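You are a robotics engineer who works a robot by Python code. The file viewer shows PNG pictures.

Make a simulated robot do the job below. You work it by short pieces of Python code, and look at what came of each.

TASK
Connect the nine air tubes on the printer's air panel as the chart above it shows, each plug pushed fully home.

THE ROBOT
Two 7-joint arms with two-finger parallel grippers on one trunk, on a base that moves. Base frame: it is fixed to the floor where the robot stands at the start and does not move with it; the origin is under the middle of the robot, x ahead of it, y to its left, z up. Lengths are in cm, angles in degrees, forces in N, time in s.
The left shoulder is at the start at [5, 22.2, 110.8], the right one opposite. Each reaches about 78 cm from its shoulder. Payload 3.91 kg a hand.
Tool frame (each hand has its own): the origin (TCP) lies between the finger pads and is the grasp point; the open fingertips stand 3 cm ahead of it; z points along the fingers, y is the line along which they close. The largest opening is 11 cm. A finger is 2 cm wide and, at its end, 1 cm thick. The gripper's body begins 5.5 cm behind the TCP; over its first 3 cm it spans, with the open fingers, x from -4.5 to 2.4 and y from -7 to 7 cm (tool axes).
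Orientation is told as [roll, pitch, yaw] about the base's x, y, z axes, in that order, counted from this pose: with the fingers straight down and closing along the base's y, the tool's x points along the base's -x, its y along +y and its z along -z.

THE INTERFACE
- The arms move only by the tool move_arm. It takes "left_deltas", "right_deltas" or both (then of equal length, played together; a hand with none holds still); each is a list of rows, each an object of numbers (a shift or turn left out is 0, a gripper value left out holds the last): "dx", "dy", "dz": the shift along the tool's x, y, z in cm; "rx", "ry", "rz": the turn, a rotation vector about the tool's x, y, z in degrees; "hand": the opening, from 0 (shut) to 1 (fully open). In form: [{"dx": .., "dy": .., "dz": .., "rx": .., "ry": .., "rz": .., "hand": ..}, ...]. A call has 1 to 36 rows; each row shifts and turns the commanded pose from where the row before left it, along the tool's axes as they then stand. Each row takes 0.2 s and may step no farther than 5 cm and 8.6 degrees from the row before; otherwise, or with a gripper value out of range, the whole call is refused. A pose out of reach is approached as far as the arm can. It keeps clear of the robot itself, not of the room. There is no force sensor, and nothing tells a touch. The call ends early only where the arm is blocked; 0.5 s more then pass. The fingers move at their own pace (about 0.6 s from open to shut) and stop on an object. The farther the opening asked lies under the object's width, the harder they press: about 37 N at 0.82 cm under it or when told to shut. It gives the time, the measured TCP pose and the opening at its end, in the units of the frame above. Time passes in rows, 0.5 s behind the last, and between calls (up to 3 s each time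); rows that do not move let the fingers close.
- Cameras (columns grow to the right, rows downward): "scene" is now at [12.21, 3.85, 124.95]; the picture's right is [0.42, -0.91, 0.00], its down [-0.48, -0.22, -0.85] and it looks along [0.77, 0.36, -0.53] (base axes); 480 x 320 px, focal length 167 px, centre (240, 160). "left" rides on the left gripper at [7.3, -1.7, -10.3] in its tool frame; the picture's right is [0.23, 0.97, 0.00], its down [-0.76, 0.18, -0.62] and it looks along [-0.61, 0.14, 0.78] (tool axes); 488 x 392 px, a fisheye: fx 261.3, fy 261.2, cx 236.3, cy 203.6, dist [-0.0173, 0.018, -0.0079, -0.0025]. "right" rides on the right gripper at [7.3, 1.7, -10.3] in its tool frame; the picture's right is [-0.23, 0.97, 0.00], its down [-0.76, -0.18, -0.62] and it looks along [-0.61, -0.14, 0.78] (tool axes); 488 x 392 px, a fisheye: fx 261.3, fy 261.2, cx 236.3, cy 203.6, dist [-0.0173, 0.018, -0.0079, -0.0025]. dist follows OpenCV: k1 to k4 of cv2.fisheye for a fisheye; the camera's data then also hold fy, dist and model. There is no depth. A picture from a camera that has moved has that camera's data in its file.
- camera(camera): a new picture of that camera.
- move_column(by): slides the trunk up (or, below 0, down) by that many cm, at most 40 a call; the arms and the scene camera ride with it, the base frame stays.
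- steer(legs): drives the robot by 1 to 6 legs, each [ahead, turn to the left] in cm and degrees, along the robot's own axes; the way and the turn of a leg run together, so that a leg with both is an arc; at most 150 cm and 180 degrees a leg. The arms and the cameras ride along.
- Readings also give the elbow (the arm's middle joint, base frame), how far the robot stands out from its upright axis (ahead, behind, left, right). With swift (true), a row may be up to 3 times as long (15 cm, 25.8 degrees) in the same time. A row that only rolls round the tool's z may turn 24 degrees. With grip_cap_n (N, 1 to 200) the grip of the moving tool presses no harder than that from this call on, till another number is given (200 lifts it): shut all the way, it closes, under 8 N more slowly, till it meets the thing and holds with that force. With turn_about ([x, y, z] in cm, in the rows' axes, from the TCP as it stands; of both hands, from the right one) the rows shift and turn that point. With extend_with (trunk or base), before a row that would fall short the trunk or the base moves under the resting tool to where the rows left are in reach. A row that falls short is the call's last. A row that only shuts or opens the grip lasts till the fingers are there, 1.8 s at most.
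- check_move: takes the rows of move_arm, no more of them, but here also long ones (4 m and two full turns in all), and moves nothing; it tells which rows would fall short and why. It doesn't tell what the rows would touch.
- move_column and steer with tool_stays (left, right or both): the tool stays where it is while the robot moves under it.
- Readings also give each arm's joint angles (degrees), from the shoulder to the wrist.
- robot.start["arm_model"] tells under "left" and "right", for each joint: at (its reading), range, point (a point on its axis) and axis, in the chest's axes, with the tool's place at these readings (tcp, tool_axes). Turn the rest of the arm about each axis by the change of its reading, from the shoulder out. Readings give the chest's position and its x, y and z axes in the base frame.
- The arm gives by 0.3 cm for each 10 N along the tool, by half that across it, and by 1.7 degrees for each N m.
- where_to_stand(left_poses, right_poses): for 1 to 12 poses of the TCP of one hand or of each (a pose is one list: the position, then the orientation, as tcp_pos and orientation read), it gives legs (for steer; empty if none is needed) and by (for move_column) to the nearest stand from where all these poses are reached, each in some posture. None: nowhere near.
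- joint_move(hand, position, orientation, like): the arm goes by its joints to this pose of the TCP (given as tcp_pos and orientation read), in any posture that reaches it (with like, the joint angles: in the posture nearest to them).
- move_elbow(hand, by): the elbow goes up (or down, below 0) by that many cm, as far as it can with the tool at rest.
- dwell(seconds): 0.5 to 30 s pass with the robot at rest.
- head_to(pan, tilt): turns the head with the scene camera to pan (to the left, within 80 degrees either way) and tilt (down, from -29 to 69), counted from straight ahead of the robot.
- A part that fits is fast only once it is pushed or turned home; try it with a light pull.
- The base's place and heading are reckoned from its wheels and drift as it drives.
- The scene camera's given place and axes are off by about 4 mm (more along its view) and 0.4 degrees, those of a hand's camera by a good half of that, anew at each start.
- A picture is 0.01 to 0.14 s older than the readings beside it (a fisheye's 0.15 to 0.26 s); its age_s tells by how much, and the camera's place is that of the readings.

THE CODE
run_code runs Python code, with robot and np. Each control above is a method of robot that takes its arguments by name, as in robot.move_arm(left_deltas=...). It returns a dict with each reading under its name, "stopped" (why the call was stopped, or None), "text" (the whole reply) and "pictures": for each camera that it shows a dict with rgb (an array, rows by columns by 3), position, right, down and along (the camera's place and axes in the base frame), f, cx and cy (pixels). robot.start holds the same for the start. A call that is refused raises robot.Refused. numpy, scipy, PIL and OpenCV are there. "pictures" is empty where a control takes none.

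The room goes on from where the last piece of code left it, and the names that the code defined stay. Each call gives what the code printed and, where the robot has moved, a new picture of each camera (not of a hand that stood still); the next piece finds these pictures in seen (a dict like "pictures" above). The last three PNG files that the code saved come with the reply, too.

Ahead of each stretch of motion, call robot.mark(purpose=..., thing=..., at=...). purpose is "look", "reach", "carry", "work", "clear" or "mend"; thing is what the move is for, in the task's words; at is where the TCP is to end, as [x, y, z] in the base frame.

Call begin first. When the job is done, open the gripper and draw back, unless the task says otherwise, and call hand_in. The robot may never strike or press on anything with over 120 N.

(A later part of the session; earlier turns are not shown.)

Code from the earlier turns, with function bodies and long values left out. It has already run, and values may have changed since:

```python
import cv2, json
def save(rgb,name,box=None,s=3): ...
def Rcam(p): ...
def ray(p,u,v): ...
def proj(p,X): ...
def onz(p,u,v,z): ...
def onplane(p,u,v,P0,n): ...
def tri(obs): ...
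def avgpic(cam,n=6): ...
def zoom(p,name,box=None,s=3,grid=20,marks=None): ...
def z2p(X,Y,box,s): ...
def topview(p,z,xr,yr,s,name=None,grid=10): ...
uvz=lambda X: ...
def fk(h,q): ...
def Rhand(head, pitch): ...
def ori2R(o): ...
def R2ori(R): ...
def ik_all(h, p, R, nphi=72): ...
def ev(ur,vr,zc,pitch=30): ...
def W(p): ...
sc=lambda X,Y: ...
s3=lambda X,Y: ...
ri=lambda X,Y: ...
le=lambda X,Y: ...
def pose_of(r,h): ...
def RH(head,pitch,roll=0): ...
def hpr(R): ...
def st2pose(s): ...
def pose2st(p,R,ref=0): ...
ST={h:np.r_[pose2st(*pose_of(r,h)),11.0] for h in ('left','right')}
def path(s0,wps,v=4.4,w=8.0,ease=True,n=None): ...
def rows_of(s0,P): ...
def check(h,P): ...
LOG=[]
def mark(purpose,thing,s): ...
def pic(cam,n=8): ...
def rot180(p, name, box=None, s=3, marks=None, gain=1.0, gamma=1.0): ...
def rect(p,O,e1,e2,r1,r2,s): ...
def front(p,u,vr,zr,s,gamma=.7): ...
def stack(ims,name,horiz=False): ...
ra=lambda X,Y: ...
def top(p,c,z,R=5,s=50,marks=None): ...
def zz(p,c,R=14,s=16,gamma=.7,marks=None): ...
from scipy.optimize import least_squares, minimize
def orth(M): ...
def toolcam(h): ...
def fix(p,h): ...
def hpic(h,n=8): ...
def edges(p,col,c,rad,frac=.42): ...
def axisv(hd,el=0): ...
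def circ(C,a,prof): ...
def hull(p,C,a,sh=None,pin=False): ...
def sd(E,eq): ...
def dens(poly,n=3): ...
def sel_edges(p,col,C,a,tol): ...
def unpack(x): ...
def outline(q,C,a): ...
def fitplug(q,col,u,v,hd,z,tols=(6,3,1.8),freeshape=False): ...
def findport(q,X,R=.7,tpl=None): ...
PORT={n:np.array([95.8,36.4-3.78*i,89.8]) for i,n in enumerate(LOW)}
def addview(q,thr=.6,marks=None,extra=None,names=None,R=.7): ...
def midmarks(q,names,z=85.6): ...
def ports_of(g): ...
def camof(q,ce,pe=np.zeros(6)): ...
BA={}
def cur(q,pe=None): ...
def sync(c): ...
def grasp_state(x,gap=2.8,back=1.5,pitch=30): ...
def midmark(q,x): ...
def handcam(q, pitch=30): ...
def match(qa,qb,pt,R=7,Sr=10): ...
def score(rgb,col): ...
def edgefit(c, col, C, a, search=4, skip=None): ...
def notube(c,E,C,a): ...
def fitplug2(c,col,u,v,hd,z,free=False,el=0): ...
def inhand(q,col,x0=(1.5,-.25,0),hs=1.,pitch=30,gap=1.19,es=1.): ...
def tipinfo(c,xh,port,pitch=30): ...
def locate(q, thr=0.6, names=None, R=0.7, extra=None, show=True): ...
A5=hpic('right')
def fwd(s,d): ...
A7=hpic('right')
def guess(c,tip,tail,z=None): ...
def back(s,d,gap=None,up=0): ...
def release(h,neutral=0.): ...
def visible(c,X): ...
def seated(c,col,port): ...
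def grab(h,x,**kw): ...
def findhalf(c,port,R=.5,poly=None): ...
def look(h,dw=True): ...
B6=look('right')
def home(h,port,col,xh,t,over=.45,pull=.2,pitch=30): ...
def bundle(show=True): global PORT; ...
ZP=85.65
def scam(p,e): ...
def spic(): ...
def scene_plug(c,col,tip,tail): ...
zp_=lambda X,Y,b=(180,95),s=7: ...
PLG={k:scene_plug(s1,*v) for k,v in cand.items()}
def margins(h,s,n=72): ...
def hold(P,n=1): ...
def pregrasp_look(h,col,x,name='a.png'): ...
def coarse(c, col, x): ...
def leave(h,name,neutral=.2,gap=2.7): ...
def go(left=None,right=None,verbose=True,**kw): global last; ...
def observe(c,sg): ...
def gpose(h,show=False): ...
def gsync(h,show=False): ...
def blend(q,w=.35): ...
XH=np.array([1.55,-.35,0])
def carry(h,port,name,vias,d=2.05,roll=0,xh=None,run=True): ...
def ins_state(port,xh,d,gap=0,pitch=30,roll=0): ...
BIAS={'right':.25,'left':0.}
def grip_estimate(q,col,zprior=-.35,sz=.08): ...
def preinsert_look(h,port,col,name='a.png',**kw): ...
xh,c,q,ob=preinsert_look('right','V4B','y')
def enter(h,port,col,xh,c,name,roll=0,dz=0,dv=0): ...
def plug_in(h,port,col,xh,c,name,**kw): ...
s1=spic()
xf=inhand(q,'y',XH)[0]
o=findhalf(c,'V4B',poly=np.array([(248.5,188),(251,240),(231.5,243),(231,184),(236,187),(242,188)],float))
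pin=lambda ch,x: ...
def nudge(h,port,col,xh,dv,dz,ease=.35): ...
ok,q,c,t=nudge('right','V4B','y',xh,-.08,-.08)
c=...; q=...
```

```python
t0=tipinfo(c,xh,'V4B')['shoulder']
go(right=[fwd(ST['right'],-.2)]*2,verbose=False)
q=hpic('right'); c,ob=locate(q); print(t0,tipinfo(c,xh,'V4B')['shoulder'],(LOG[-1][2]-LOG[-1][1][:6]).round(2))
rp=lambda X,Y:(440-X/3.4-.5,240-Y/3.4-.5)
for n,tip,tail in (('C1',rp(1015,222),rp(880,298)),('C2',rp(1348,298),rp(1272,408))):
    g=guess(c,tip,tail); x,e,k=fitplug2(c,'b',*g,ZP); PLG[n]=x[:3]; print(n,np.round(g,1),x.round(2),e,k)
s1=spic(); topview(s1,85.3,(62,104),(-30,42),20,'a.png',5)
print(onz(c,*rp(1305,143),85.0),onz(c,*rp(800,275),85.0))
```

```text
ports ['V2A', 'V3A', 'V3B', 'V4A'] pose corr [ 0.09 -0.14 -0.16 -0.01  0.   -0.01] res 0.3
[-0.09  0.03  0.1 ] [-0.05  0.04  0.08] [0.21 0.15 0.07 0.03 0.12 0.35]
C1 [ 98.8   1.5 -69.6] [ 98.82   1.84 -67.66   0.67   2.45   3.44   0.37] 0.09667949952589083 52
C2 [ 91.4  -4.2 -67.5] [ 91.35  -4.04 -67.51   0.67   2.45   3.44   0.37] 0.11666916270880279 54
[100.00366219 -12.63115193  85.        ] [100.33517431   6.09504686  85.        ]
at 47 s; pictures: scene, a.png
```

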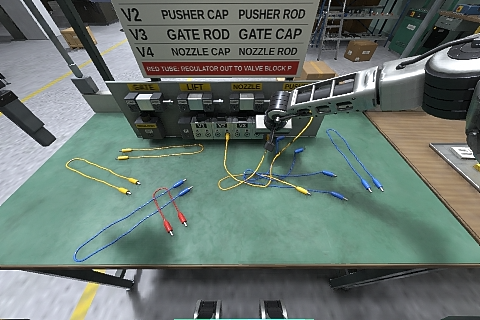

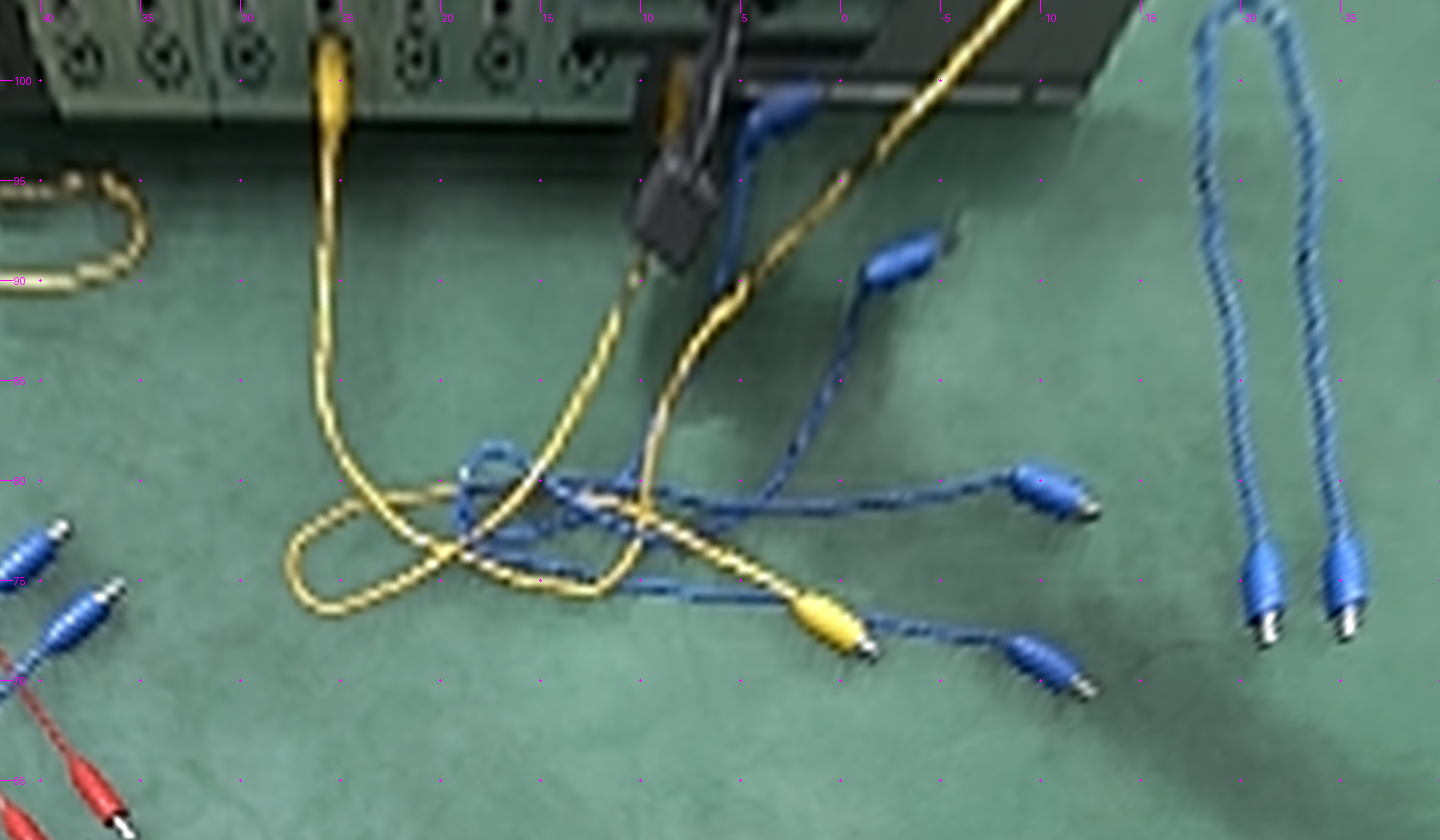

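```python
DONE={'V2B':'y','PR':'y','V4B':'y'}
def boxpts(xr,yr,zr,st=1.0):
    g=[np.linspace(a,b,max(2,int(np.ceil((b-a)/st))+1)) for a,b in (xr,yr,zr)]; Pn=np.stack(np.meshgrid(*g,indexing='ij'),-1).reshape(-1,3)
    return Pn[np.any([np.isclose(Pn[:,i],r[0])|np.isclose(Pn[:,i],r[1]) for i,r in enumerate((xr,yr,zr))],0)]
def handpts(h,gap):
    sg=1 if h=='right' else -1; g=max(gap,1.33)/2; a=np.linspace(0,2*np.pi,24,endpoint=False)
    d=dict(body=np.vstack([boxpts((-4.5,2.4),(-6.6,6.6),(-8.5,-5.5)),boxpts((-4.5,2.5),(-5.9,5.9),(-11.3,-8.5))]),
      wrist=np.vstack([np.c_[4.7*np.cos(a),4.7*np.sin(a),np.full(24,z)] for z in np.arange(-23,-11,1.5)]),
      cam=boxpts((6,10.2),(1.7*sg-2,1.7*sg+2),(-13.8,-9.3)),
      fing=np.vstack([boxpts((-.95,.95),sorted((s*g,s*(g+1.0))),(1,3),.5) for s in(-1,1)]+[boxpts((-1,1),sorted((s*g,s*(g+1.5))),(-5.5,1),.5) for s in(-1,1)]))
    return d
BOX=dict(plate=((100.2,104),(-12.7,64.6),(85,150)),valves=((95.6,101),(7.9,42.6),(87.4,95.8)),sol=((96.3,101),(9,37),(95,98.6)),reg=((95.6,101),(51,58.4),(87.5,99)),cyl=((95.6,101),(-9,58),(99.6,105.8)))
def clear(h,P,skip=()):
    best={}
    for s in np.atleast_2d(P):
        p,R=st2pose(s)
        for part,pts in handpts(h,s[6]).items():
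            X=pts@R.T+p; ds={}
            for n,b in BOX.items():
                b=np.array(b); q_=np.maximum(b[:,0]-X,X-b[:,1]); ds[n]=(np.linalg.norm(np.maximum(q_,0),axis=1)+np.minimum(q_.max(1),0)).min()
            for n in DONE:
                if n in skip: continue
                Y=X-PORT[n]; Y[:,0]-=np.clip(Y[:,0],-3.2,0); ds[n]=np.linalg.norm(Y,axis=1).min()-.68
            if part!='fing': ds['table']=X[:,2].min()-85
            for n,d in ds.items():
                if d<best.get(part,(9e9,))[0]: best[part]=(round(float(d),1),n)
    return best
for hd in (-67.5,-55,-45):
    g=grasp_state([*PLG['C2'][:2],PLG['C2'][2]]); g[3]=hd; print(hd,clear('right',[g,back(g,4.5)]),margins('right',g))
for n,x in dict(Y2=(87.4,65.4,96.8),Y1=(91.4,65.8,96.8)).items():
  for hd in (96.8,80):
    g=grasp_state(x); g[3]=hd; print(n,hd,clear('left',[g,back(g,4.5)]),margins('left',g))
```

```text
-67.5 {'body': (-0.1, 'cyl'), 'wrist': (3.1, 'cyl'), 'cam': (3.2, 'V4B'), 'fing': (4.9, 'cyl')} (35, array([  83.,   19., -112.,   64.,   67.,  -79.,  121.]))
-55 {'body': (1.0, 'cyl'), 'wrist': (4.2, 'PR'), 'cam': (5.3, 'V4B'), 'fing': (6.0, 'cyl')} (38, array([  82.,   25., -109.,   72.,   60.,  -76.,  113.]))
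-45 {'body': (1.9, 'cyl'), 'wrist': (4.3, 'PR'), 'cam': (5.9, 'table'), 'fing': (6.9, 'plate')} (41, array([  79.,   29., -104.,   77.,   54.,  -74.,  105.]))
Y2 96.8 {'body': (0.3, 'reg'), 'wrist': (2.0, 'cyl'), 'cam': (2.2, 'cyl'), 'fing': (4.3, 'reg')} (34, array([  81.,   37., -108.,   54.,   71.,  -81.,  122.]))
Y2 80 {'body': (2.3, 'reg'), 'wrist': (4.7, 'cyl'), 'cam': (5.9, 'table'), 'fing': (6.0, 'reg')} (38, array([  78.,   44., -103.,   67.,   61.,  -77.,  113.]))
Y1 96.8 {'body': (-2.3, 'reg'), 'wrist': (-1.8, 'cyl'), 'cam': (-1.2, 'cyl'), 'fing': (0.3, 'reg')} (25, array([ 60.,  12.,  -4.,  27., -21., -87.,  89.]))
Y1 80 {'body': (-1.3, 'reg'), 'wrist': (0.7, 'cyl'), 'cam': (2.3, 'reg'), 'fing': (2.1, 'reg')} (41, array([  78.,   35., -102.,   49.,   64.,  -74.,  104.]))
at 47 s; pictures: none, as the robot has not moved
```

```python
def curve3d(ca,pts,cb,col,rng=(30,75)):
    sb=cv2.GaussianBlur(score(cb['rgb'],col),(0,0),1.5)
    for pt in pts:
        t=np.arange(*rng,.1); X=ca['position']+np.outer(t,ray(ca,*pt)); ok=(X[:,2]>85)&(X[:,0]<96); X=X[ok]; uv=proj(cb,X).astype(np.float32)
        v=cv2.remap(sb,uv[:,:1],uv[:,1:],cv2.INTER_LINEAR).ravel()
        pk=[i for i in range(1,len(v)-1) if v[i]>40 and v[i]==v[max(0,i-8):i+9].max()]
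        print(np.round(pt),[X[i].round(1).tolist() for i in pk])
sy=score(s1['rgb'],'y'); pts=[]
for row in range(114,184,6):
    lo=int(np.interp(row,[114,125,140,158,175,184],[311,305,291,272,268,266])); seg=sy[row,lo-5:lo+6]; pts.append((lo-5+seg.argmax(),row))
curve3d(s1,pts,c,'y')
```

```text
[310 114] []
[310 120] [[89.1, -2.2, 100.6]]
[307 126] [[87.6, -1.2, 99.4]]
[301 132] [[87.1, 0.3, 97.4]]
[295 138] [[79.8, 5.0, 101.3]]
[288 144] [[84.3, 4.6, 94.8]]
[282 150] [[83.5, 6.3, 92.9]]
[276 156] [[78.7, 9.5, 95.2], [82.7, 8.1, 90.9]]
[272 162] []
[271 168] []
[270 174] [[74.7, 11.3, 91.6]]
[269 180] [[73.4, 11.6, 90.4]]
at 47 s; pictures: none, as the robot has not moved
```

```python
leave('right','yellow tube plug in V4 B',neutral=.22)
gsync('right',True)
x=PLG['C2']; g=grasp_state(x,gap=3.1); g[3]=-53; pre=back(g,3.5)
w1=back(ST['right'],2.8); w2=np.array([89.8,6.5,92,-15,30,0,3.1])
P=hold(path(ST['right'],[w1,w2,pre],v=3,w=7)); print(len(P),check('right',P),clear('right',P[1:]))
mark('reach','blue tube plug for V2 A',g)
go(right=P)
x,c,q=pregrasp_look('right','b',x)
```

```text
chain residuals
 [[ 0.06 -0.05 -0.05  0.01 -0.15 -0.13]
 [-0.01  0.01  0.01 -0.01  0.29  0.07]]
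11 every row is in reach {'body': (1.2, 'cyl'), 'wrist': (5.9, 'cyl'), 'cam': (8.2, 'V4B'), 'fing': (1.6, 'V4B')}
right cmd [ 89.72  -1.25  88.92 -53.    30.     0.     3.1 ] meas-cmd [ 0.18  0.08 -0.11 -0.2  -0.2   0.35] gap 3.13 q [96.3, 20.7, -126.6, 78.0, -106.4, 68.8, -61.6] elbow [ 66. -11. 122.] chest z 120.13 t 50.4
chain-reading [-0.2  -0.12  0.06] [-0.24  0.03  0.09]
plug [ 91.06  -4.25 -68.3 ] moved [-0.3  -0.21 -0.79] res 0.11 57
at 50 s; pictures: scene, right, a.png
```

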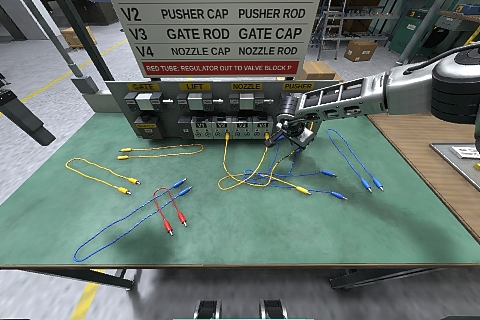

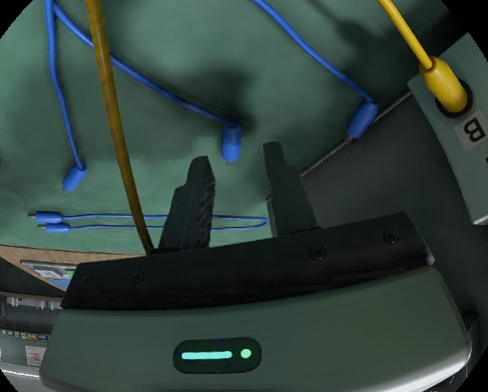

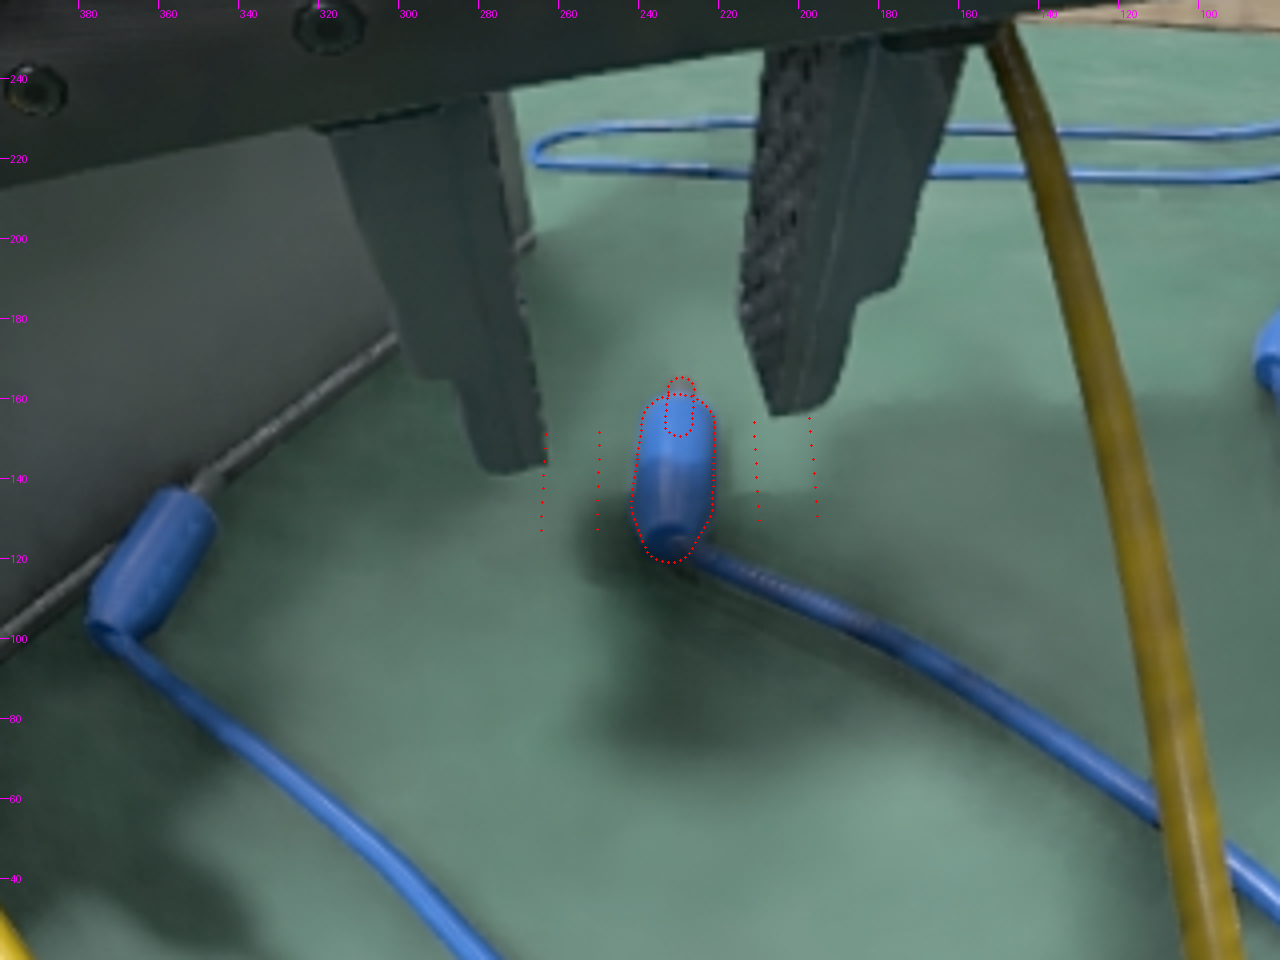

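```python
sync(c); g=grasp_state(x,gap=3.1); g[3]=-57; print(clear('right',g)); gc=g.copy(); gc[6]=0
go(right=np.vstack([path(ST['right'],[g],v=2.),gc,gc]))
q=hpic('right'); xh,ch,xf=grip_estimate(q,'b')
stack([rot180(q,None,(0,0,488,300),2,gamma=.7),rot180(q,None,(205,130,275,215),7,gamma=.6,marks=outline(ch,[xf[0],0,xf[1]],axisv(0,xf[2])))],'a.png',True)
```

```text
{'body': (1.6, 'cyl'), 'wrist': (4.2, 'PR'), 'cam': (5.3, 'V4B'), 'fing': (6.9, 'V4B')}
right cmd [ 90.5   -2.85  85.89 -57.    30.     0.     0.  ] meas-cmd [-0.    0.01  0.07  0.1  -0.    0.  ] gap 1.22 q [89.7, 20.8, -123.3, 71.3, -109.5, 69.5, -62.1] elbow [ 66. -11. 119.] chest z 120.43 t 51.9
free fit [ 2.28 -0.4  -0.07] res 0.17 14 -> used [ 2.4  -0.46  0.  ]
at 52 s; pictures: scene, right, a.png
```

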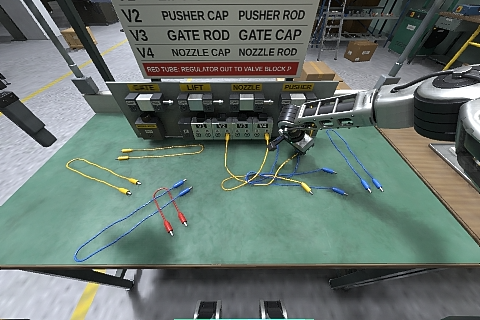

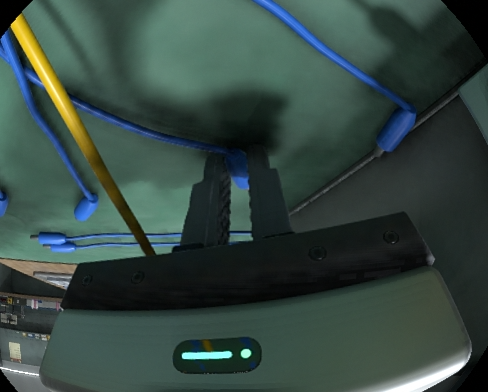

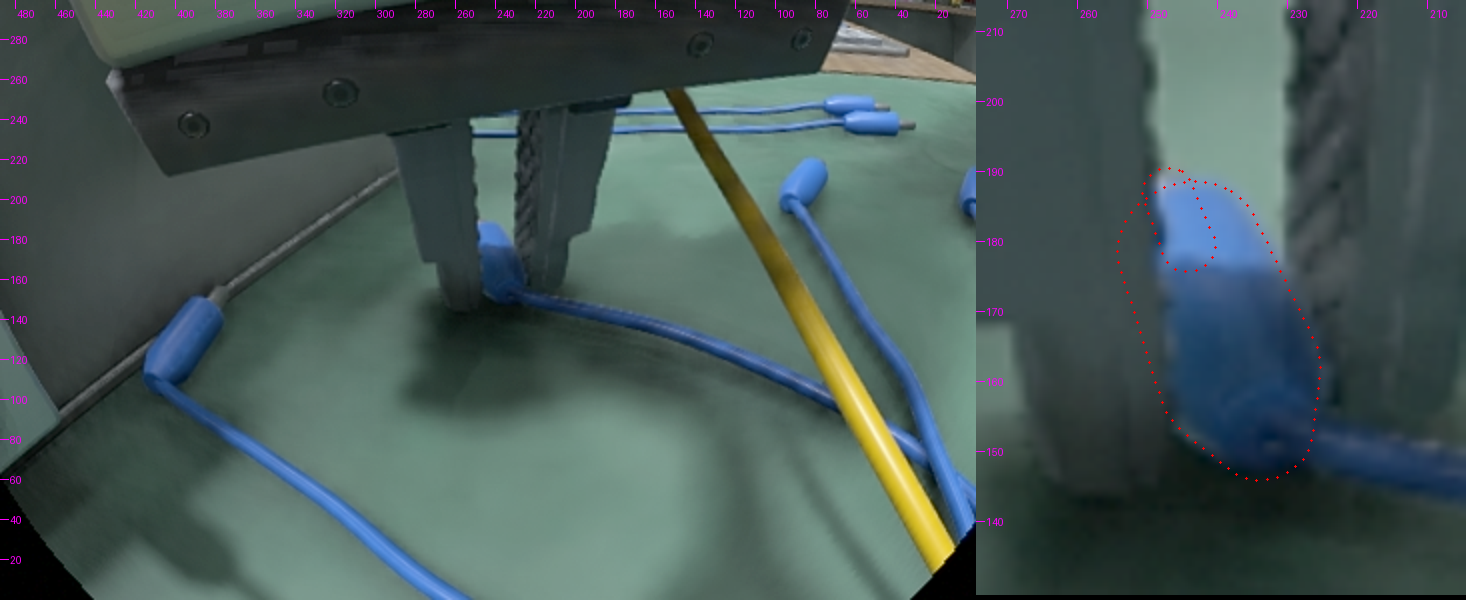

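```python
def inhand(q,col,x0=(1.5,-.25,0),hs=1.,pitch=30,gap=1.19,es=1.):
    c=handcam(q,pitch); R=Rhand(0,pitch); sg=1 if q['h']=='right' else -1
    fe=proj(c,c['p_t']+np.array([[.95,sg*gap/2,z] for z in np.linspace(-1,3.1,60)])@R.T)
    x=np.array(x0,float)
    for sr in (5,4,3,2.5,2):
        C,a=np.array([x[0],0,x[1]]),axisv(0,x[2]); E=notube(c,edgefit(c,col,C,a,sr),C,a); E=E[np.min(np.linalg.norm(E[:,None]-fe[None],axis=2),1)>3]
        f=lambda x:np.r_[sd(E,hull(c,[x[0],0,x[1]],axisv(0,x[2]))[1]),(x[1]-x0[1])/hs,(x[2]-x0[2])/es]
        s=least_squares(f,x,loss='soft_l1',f_scale=.7); x=s.x
    return x,c,float(np.median(np.abs(s.fun))),E
def grip_estimate(q,col,zprior=-.35,sz=.08,x0=None):
    xf,c,e,E=inhand(q,col,XH if x0 is None else x0); sl=(c['position'][2]-xf[1])/(xf[0]-c['position'][0])
    zb=xf[1]-sl*BIAS[q['h']]; w=sz**2/(sz**2+.06**2); z=w*zb+(1-w)*zprior
    xh=np.array([xf[0]+(xf[1]-z)/sl,z,np.sign(xf[2])*max(0,abs(xf[2])-.6)]); print('free fit',xf.round(2),'res',round(e,2),len(E),'-> used',xh.round(2)); return xh,c,xf
xh,ch,xf=grip_estimate(q,'b',x0=xh)
def carry(h,port,name,vias,d=2.05,roll=0,xh=None,run=True,lift=3.5,v=4.4):
    gsync(h); s=ins_state(port,XH if xh is None else xh,d,roll=roll); mark('carry',name,ins_state(port,XH,0,roll=roll))
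    w0=ST[h].copy(); w0[2]+=lift
    w9=fwd(s,-3.0); w9[2]+=1.5
    P=hold(path(ST[h],([w0] if lift else [])+[np.r_[v_,0] if len(v_)==6 else np.r_[v_,30,0,0] for v_ in vias]+[w9,s],v=v)); t=check(h,P); cl=clear(h,P); print(len(P),t,cl)
    if run and t.startswith('every row') and min(z[0] for z in cl.values())>.4: go(**{h:P})
    else: print('NOT RUN')
    return P
P=carry('right','V2A','blue tube plug to V2 A',[[88.5,0,90.5,-40],[86,9,93.5,-10],[86,21,93.5,0,30,6]],roll=10,xh=xh,lift=0,v=3.5)
xh,c,q,ob=preinsert_look('right','V2A','b',x0=xh)
```

```text
free fit [ 2.26 -0.39 -0.07] res 0.15 14 -> used [ 2.39 -0.46 -0.  ]
15 every row is in reach {'body': (1.5, 'cyl'), 'wrist': (5.2, 'PR'), 'cam': (7.2, 'V4B'), 'fing': (1.4, 'V2B')}
right cmd [91.27 28.7  90.32 -0.23 30.   10.    0.  ] meas-cmd [ 0.28 -0.02  0.03 -0.12 -0.09  0.09] gap 1.22 q [88.4, -3.4, -113.4, 63.1, -110.7, 50.6, -96.3] elbow [ 68.   2. 119.] chest z 120.43 t 55.1
free fit [ 2.26 -0.37 -0.3 ] res 0.09 19 -> used [ 2.4  -0.44 -0.  ]
ports ['V1A', 'V1B', 'V3A', 'V3B', 'V4A', 'P'] pose corr [-0.13 -0.1  -0.03 -0.07  0.01  0.  ] res 0.8
half ring [ 0.   -0.01  0.01] 0.86
{'shoulder': array([-1.92, -0.11,  0.07]), 'tip': array([-0.62, -0.11,  0.06]), 'head': -0.0, 'el': -0.1}
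at 56 s; pictures: scene, right, a.png
```

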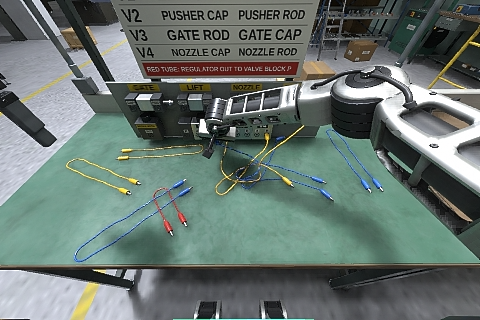

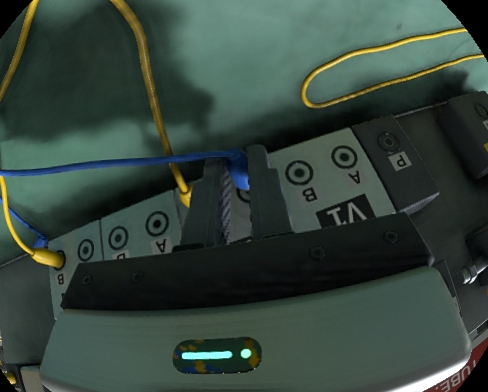

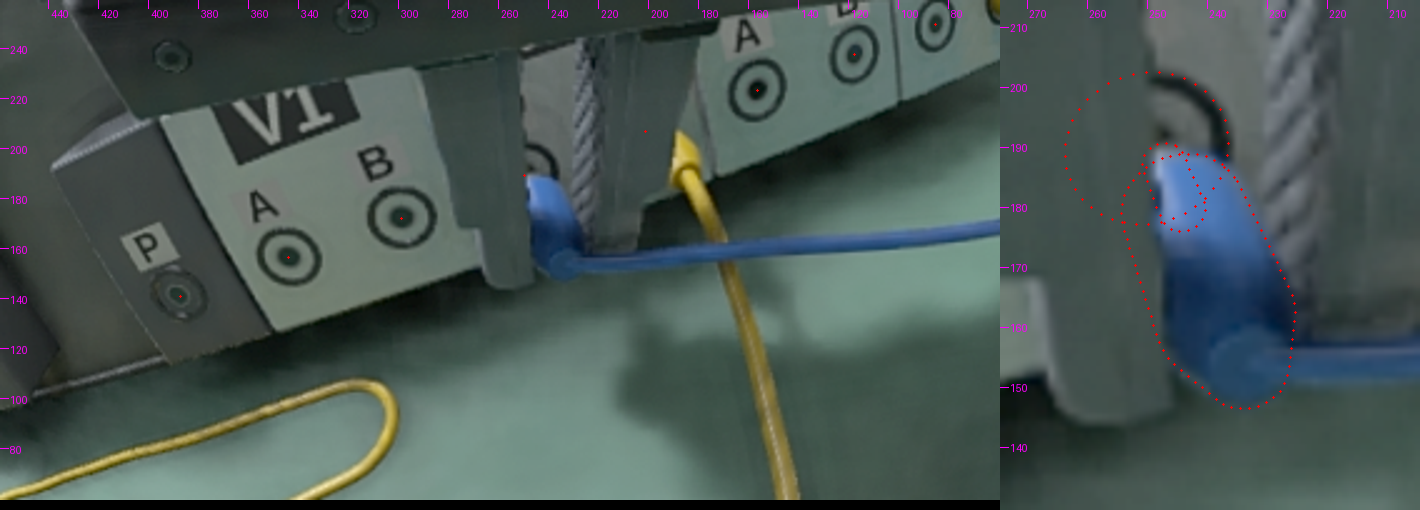

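```python
def home(h,port,col,xh,t,over=.5,pull=.22,pitch=30):
    s0=ST[h].copy(); d=.95
    go(**{h:[fwd(s0,.5),fwd(s0,d),fwd(s0,d+over),fwd(s0,d+over),fwd(s0,d+over),fwd(s0,d),fwd(s0,d-pull),fwd(s0,d-pull)]},verbose=False)
    q=hpic(h); c,ob=locate(q,show=False); x2,_,e,_=inhand(q,col,xh,hs=.001,pitch=pitch)
    print('after pull',tipinfo(c,xh,port,pitch),'in hand',x2.round(2),'ports',list(ob),'meas-cmd',(LOG[-1][2]-LOG[-1][1][:6]).round(2))
    return q,c,ob
ok,q,c=plug_in('right','V2A','b',xh,c,'blue tube plug into V2 A',roll=10,dv=.02,dz=.04)
s1=spic(); zoom(s1,'b.png',(180,95,400,250),7,10)
```

```text
entered {'shoulder': array([-1.17,  0.06,  0.01]), 'tip': array([0.13, 0.06, 0.01]), 'head': 0.0, 'el': -0.0} in hand [ 2.45 -0.44 -1.09] ports ['V1A', 'V1B', 'V3A', 'V3B', 'V4A', 'P'] meas-cmd [-0.01  0.01  0.05 -0.17 -0.1   0.  ]
NOT ENTERED
at 57 s; pictures: scene, right, a.png, b.png
```

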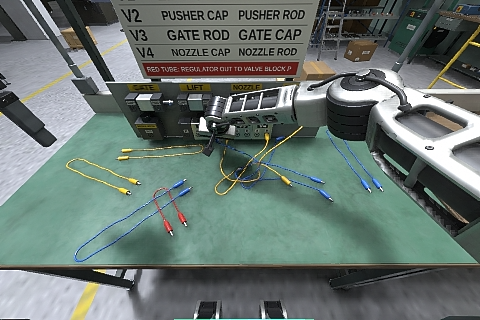

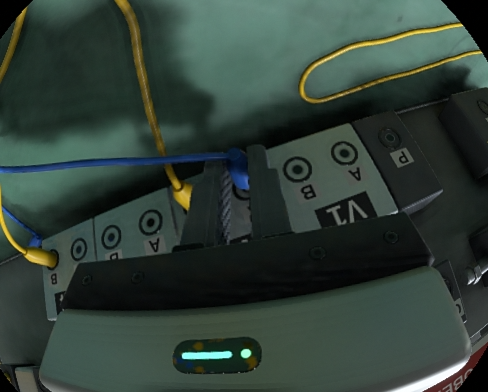

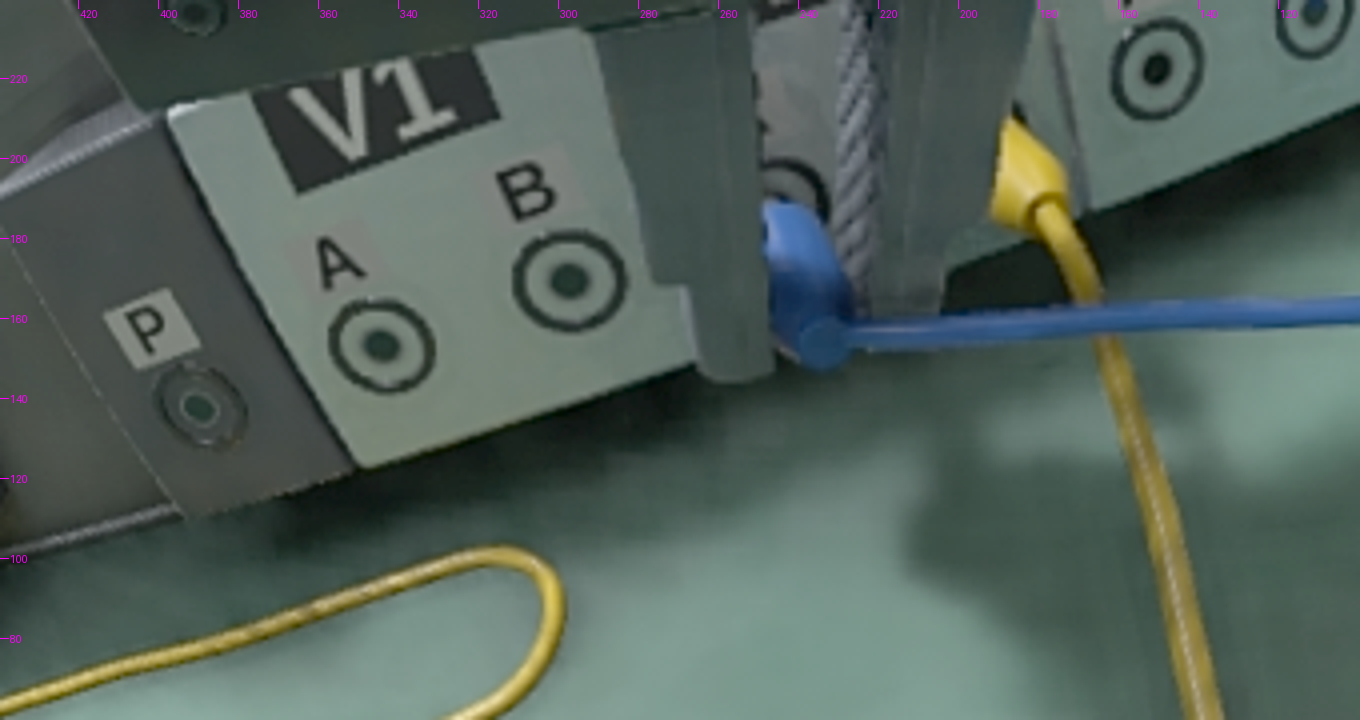

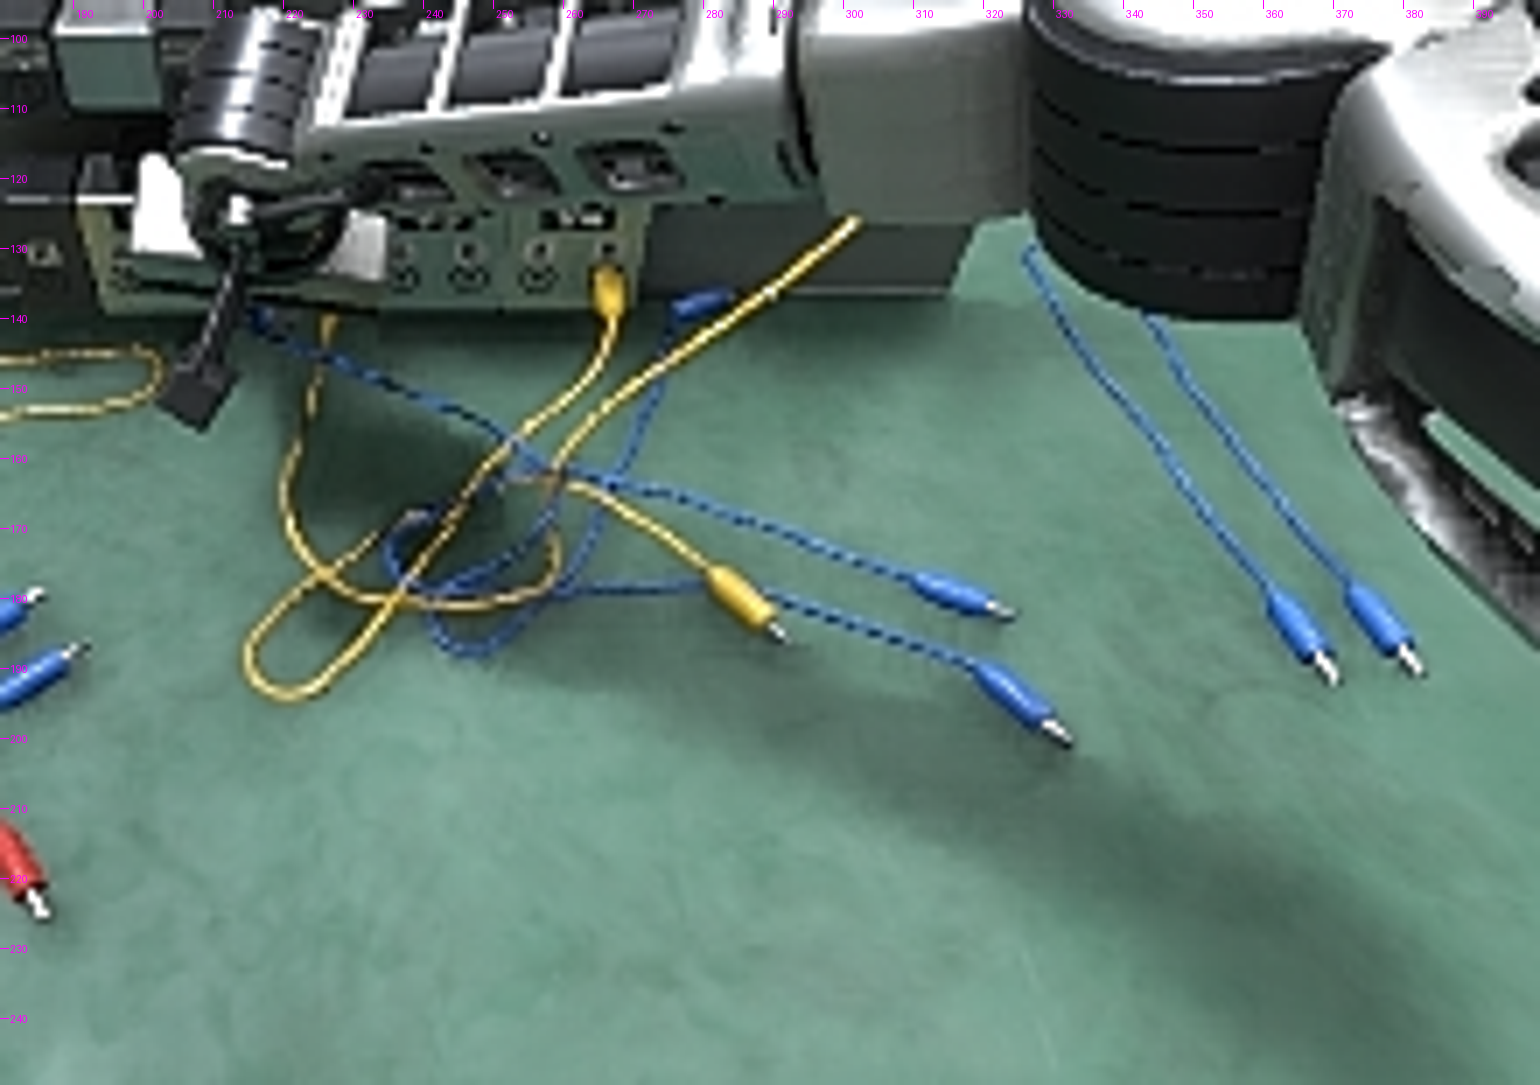

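```python
def state(h,port,col,xh,lab=''):
    q=hpic(h); c,ob=locate(q,show=False); x2,_,e,_=inhand(q,col,xh,hs=.001); t=tipinfo(c,xh,port)
    print(lab,t,'in hand',x2.round(2),'ports',list(ob),'meas-cmd',(LOG[-1][2]-LOG[-1][1][:6]).round(2)); return q,c,t
s=fwd(ST['right'],.4); s[1]-=.03
go(right=[s,s],verbose=False)
q,c,t=state('right','V2A','b',xh)
rot180(q,'a.png',(215,135,275,215),11,gamma=.55,marks=proj(c,circ(PORT['V2A'],axisv(0),[(0,.33),(0,1)])))
```

```text
{'shoulder': array([-0.84,  0.01,  0.07]), 'tip': array([0.46, 0.01, 0.06]), 'head': -0.0, 'el': -0.2} in hand [ 2.42 -0.44 -0.31] ports ['V1A', 'V1B', 'V3A', 'V3B', 'V4A', 'P'] meas-cmd [-0.13  0.18 -0.02 -0.1  -0.3   0.02]
at 58 s; pictures: scene, right, a.png
```

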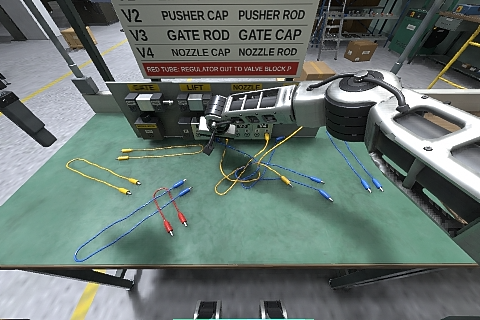

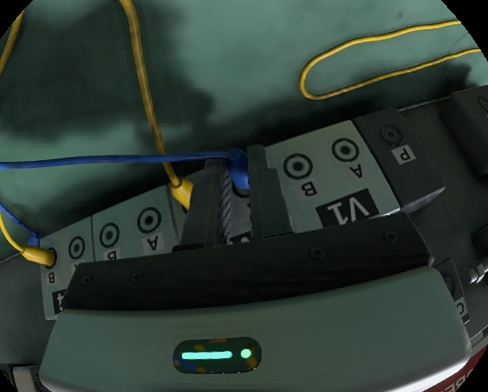

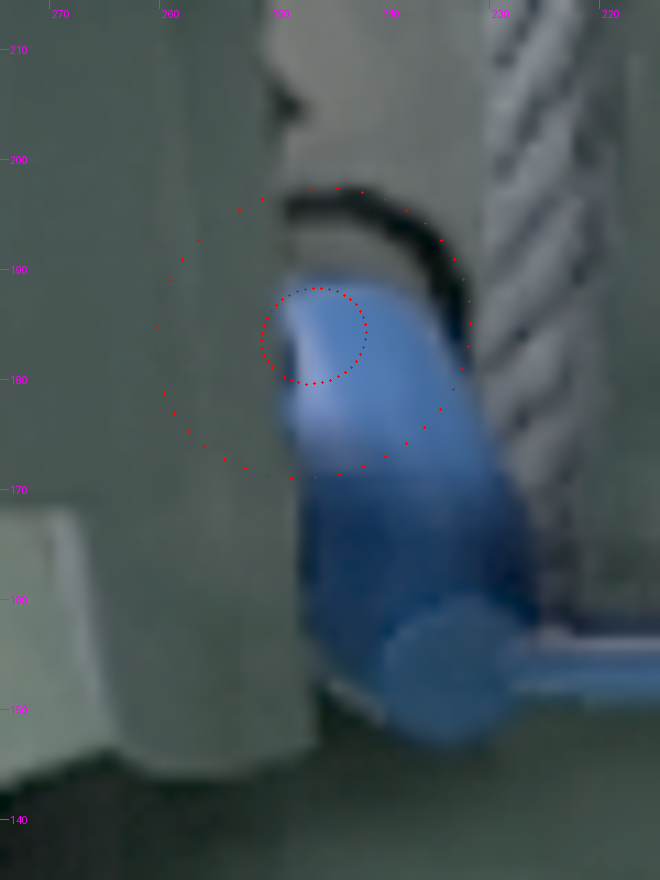

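```python
def home(h,port,col,xh,d=.95,over=.6,pull=.22):
    s0=ST[h].copy()
    go(**{h:([fwd(s0,d-.45)] if d>.7 else [])+[fwd(s0,d),fwd(s0,d+over),fwd(s0,d+over),fwd(s0,d+over),fwd(s0,d),fwd(s0,d-pull),fwd(s0,d-pull)]},verbose=False)
    return state(h,port,col,xh,'after pull')
q,c,t=home('right','V2A','b',xh,d=.55)
rot180(q,'a.png',(215,135,275,215),11,gamma=.55,marks=proj(c,circ(PORT['V2A'],axisv(0),[(0,.67),(0,1)])))
s1=spic(); topview(s1,85.3,(55,104),(-30,70),15,'b.png',5)
```

```text
after pull {'shoulder': array([0.06, 0.  , 0.05]), 'tip': array([1.36, 0.01, 0.06]), 'head': 0.1, 'el': 0.4} in hand [ 2.42 -0.44 -0.36] ports ['V1A', 'V1B', 'V3A', 'V3B', 'V4A', 'P'] meas-cmd [ 0.42  0.1  -0.02  0.02  0.42  0.12]
at 59 s; pictures: scene, right, a.png, b.png
```

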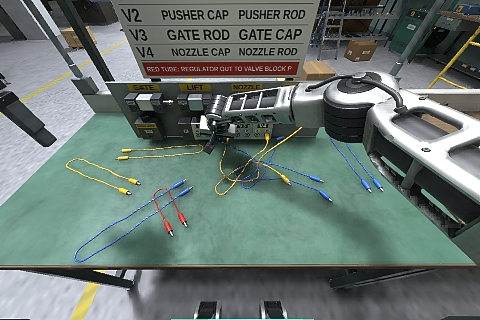

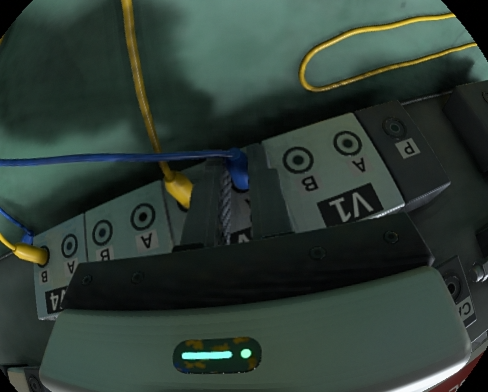

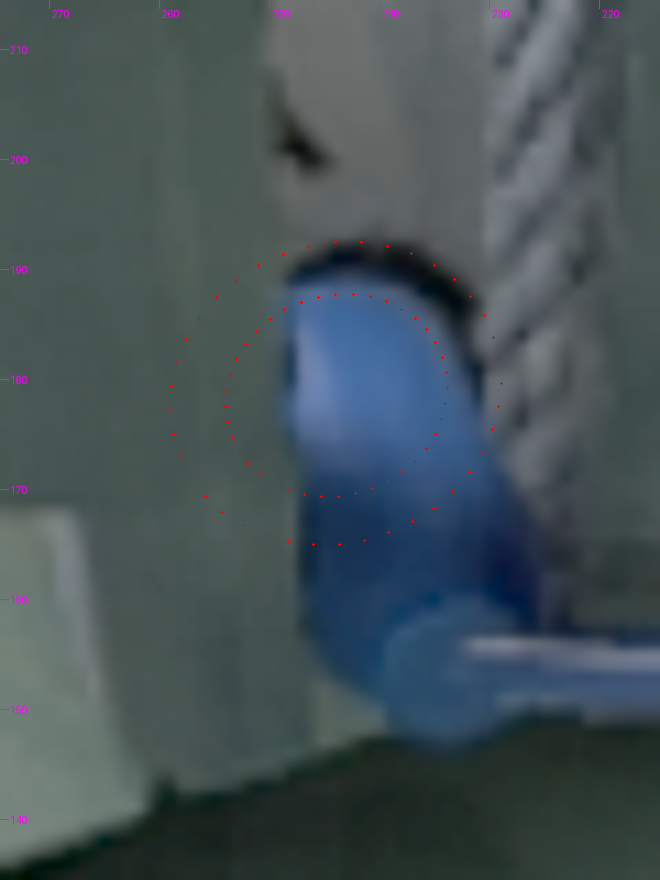

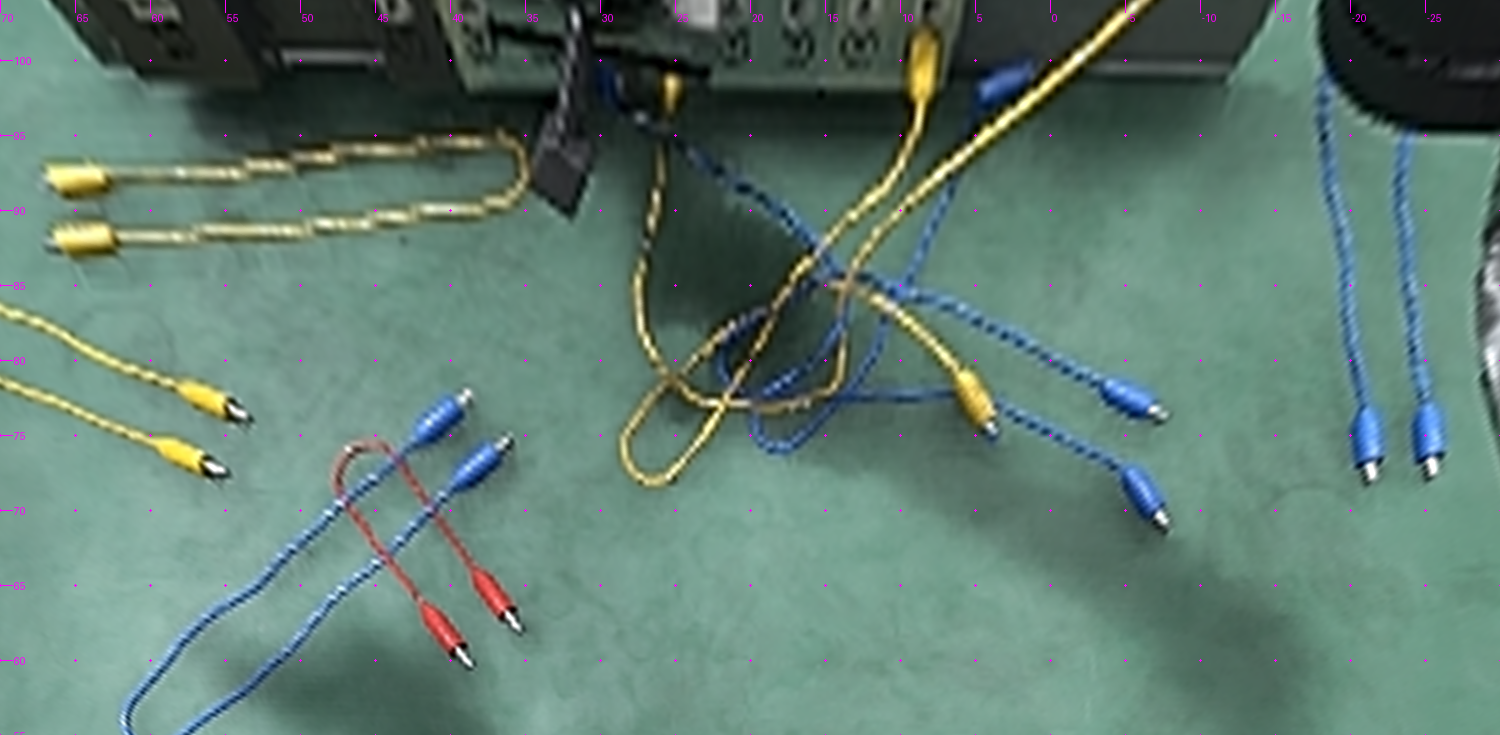

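```python
DONE['V2A']='b'
def reach(h,x,name,vias,gap=2.8,head=None,run=True,pre_d=4.5,first=3.0,other=None,v=4.4):
    gsync(h); g=grasp_state(x,gap=gap)
    if head is not None: g[3]=head
    W_=([back(ST[h],first)] if first else [])+[np.r_[v_,gap] if len(v_)==6 else np.r_[v_,30,0,gap] for v_ in vias]+[back(g,pre_d)]
    P=hold(path(ST[h],W_,v=v)); t=check(h,P); cl=clear(h,P[1:]); print(len(P),t,cl)
    if run and t.startswith('every row') and min(z[0] for z in cl.values())>.3:
        mark('reach',name,g); go(**{h:P},**(other or {}))
    else: print('NOT RUN')
    return P
leave('right','blue tube plug in V2 A',neutral=.28,gap=2.4)
x=PLG['R1']
P=reach('right',x,'blue tube plug for V4 A',[[85,23,99,-10],[76,0,102,-80],[76,-17,96,-155]])
x,c,q=pregrasp_look('right','b',x)
```

```text
26 every row is in reach {'body': (6.0, 'cyl'), 'wrist': (7.9, 'plate'), 'cam': (3.4, 'cyl'), 'fing': (4.9, 'V2B')}
right cmd [  77.04  -20.62   89.79 -172.9    30.      0.      2.8 ] meas-cmd [ 0.06  0.12 -0.04  0.05 -0.1   0.09] gap 2.74 q [90.5, 41.7, -122.5, 53.2, -69.5, 95.0, -0.7] elbow [ 61. -20. 120.] chest z 120.64 t 65.4
chain-reading [-0.18 -0.17  0.13] [ 0.13  0.05 -0.1 ]
plug [  73.21  -20.8  -174.99] moved [-0.12  0.28 -2.09] res 0.09 58
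at 65 s; pictures: scene, right, a.png
```

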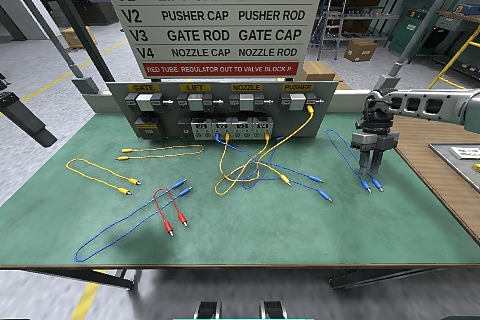

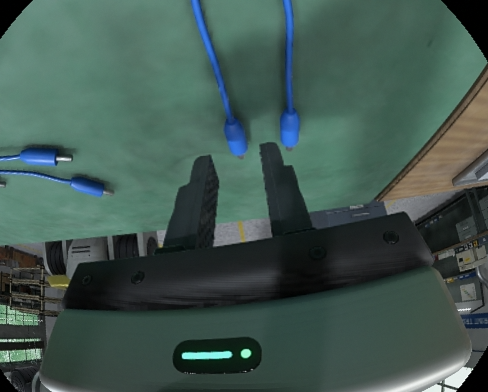

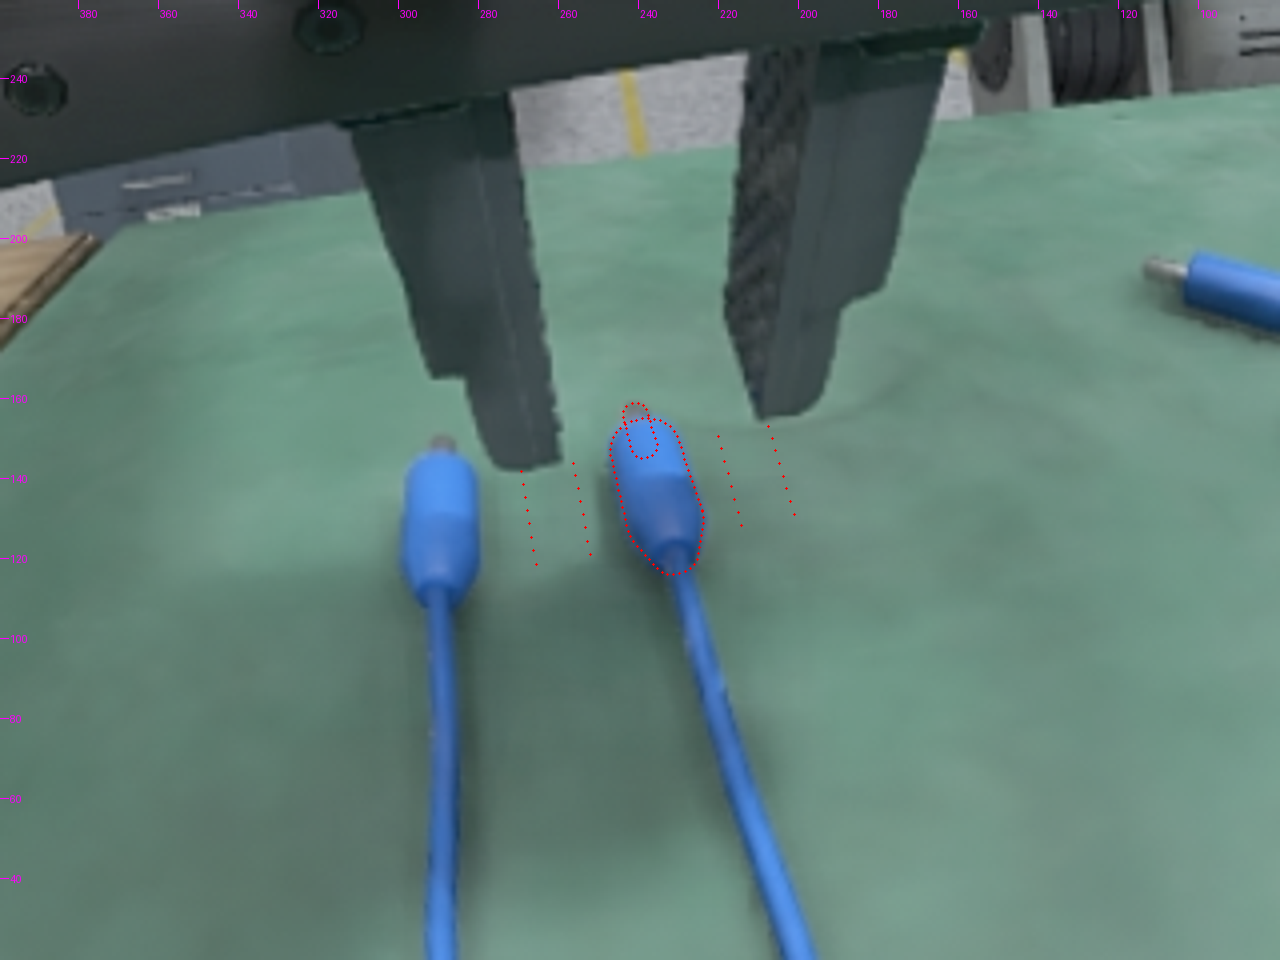

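```python
sync(c); grab('right',x)
P=carry('right','V4A','blue tube plug to V4 A',[[72,-13,99,-130],[74,3,101,-55],[81,13,97,-5]])
BIASC={('right','y'):.26,('right','b'):.1}
def grip_estimate(q,col,zprior=-.36,sz=.08,x0=None):
    xf,c,e,E=inhand(q,col,XH if x0 is None else x0); sl=(c['position'][2]-xf[1])/(xf[0]-c['position'][0])
    key=(q['h'],col); zb=xf[1]-sl*BIASC.get(key,.1); sb=.06 if key in BIASC else .12
    w=sz**2/(sz**2+sb**2); z=w*zb+(1-w)*zprior
    xh=np.array([xf[0]+(xf[1]-z)/sl,z,np.sign(xf[2])*max(0,abs(xf[2])-.6)]); print('free fit',xf.round(2),'res',round(e,2),len(E),'-> used',xh.round(2)); return xh,c,xf
xh,c,q,ob=preinsert_look('right','V4A','b')
```

```text
right cmd [  74.7   -20.67   85.89 -174.99   30.      0.      0.  ] meas-cmd [-0.13 -0.02  0.21  0.09 -0.2   0.  ] gap 1.26 q [90.5, 44.6, -127.5, 59.1, -66.9, 88.7, 2.6] elbow [ 60. -21. 119.] chest z 119.84 t 67.0
28 every row is in reach {'body': (3.6, 'cyl'), 'wrist': (6.9, 'cyl'), 'cam': (6.8, 'cyl'), 'fing': (1.5, 'V4B')}
right cmd [92.06 13.57 90.22 -0.23 30.    0.    0.  ] meas-cmd [ 0.21  0.02  0.09 -0.27  0.4   0.17] gap 1.19 q [93.4, 15.6, -119.0, 79.9, -114.8, 52.5, -100.1] elbow [ 67.  -8. 121.] chest z 120.77 t 72.8
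free fit [ 1.53 -0.29  2.67] res 0.3 29 -> used [ 1.64 -0.35  2.07]
ports ['V1B', 'V3A', 'V3B'] pose corr [ 0.01 -0.07  0.03 -0.08 -0.    0.05] res 0.5
half ring [ 0.   -0.02  0.01] 0.84
{'shoulder': array([-1.91, -0.02,  0.1 ]), 'tip': array([-0.61, -0.02,  0.15]), 'head': -0.1, 'el': 2.4}
at 73 s; pictures: scene, right, a.png
```

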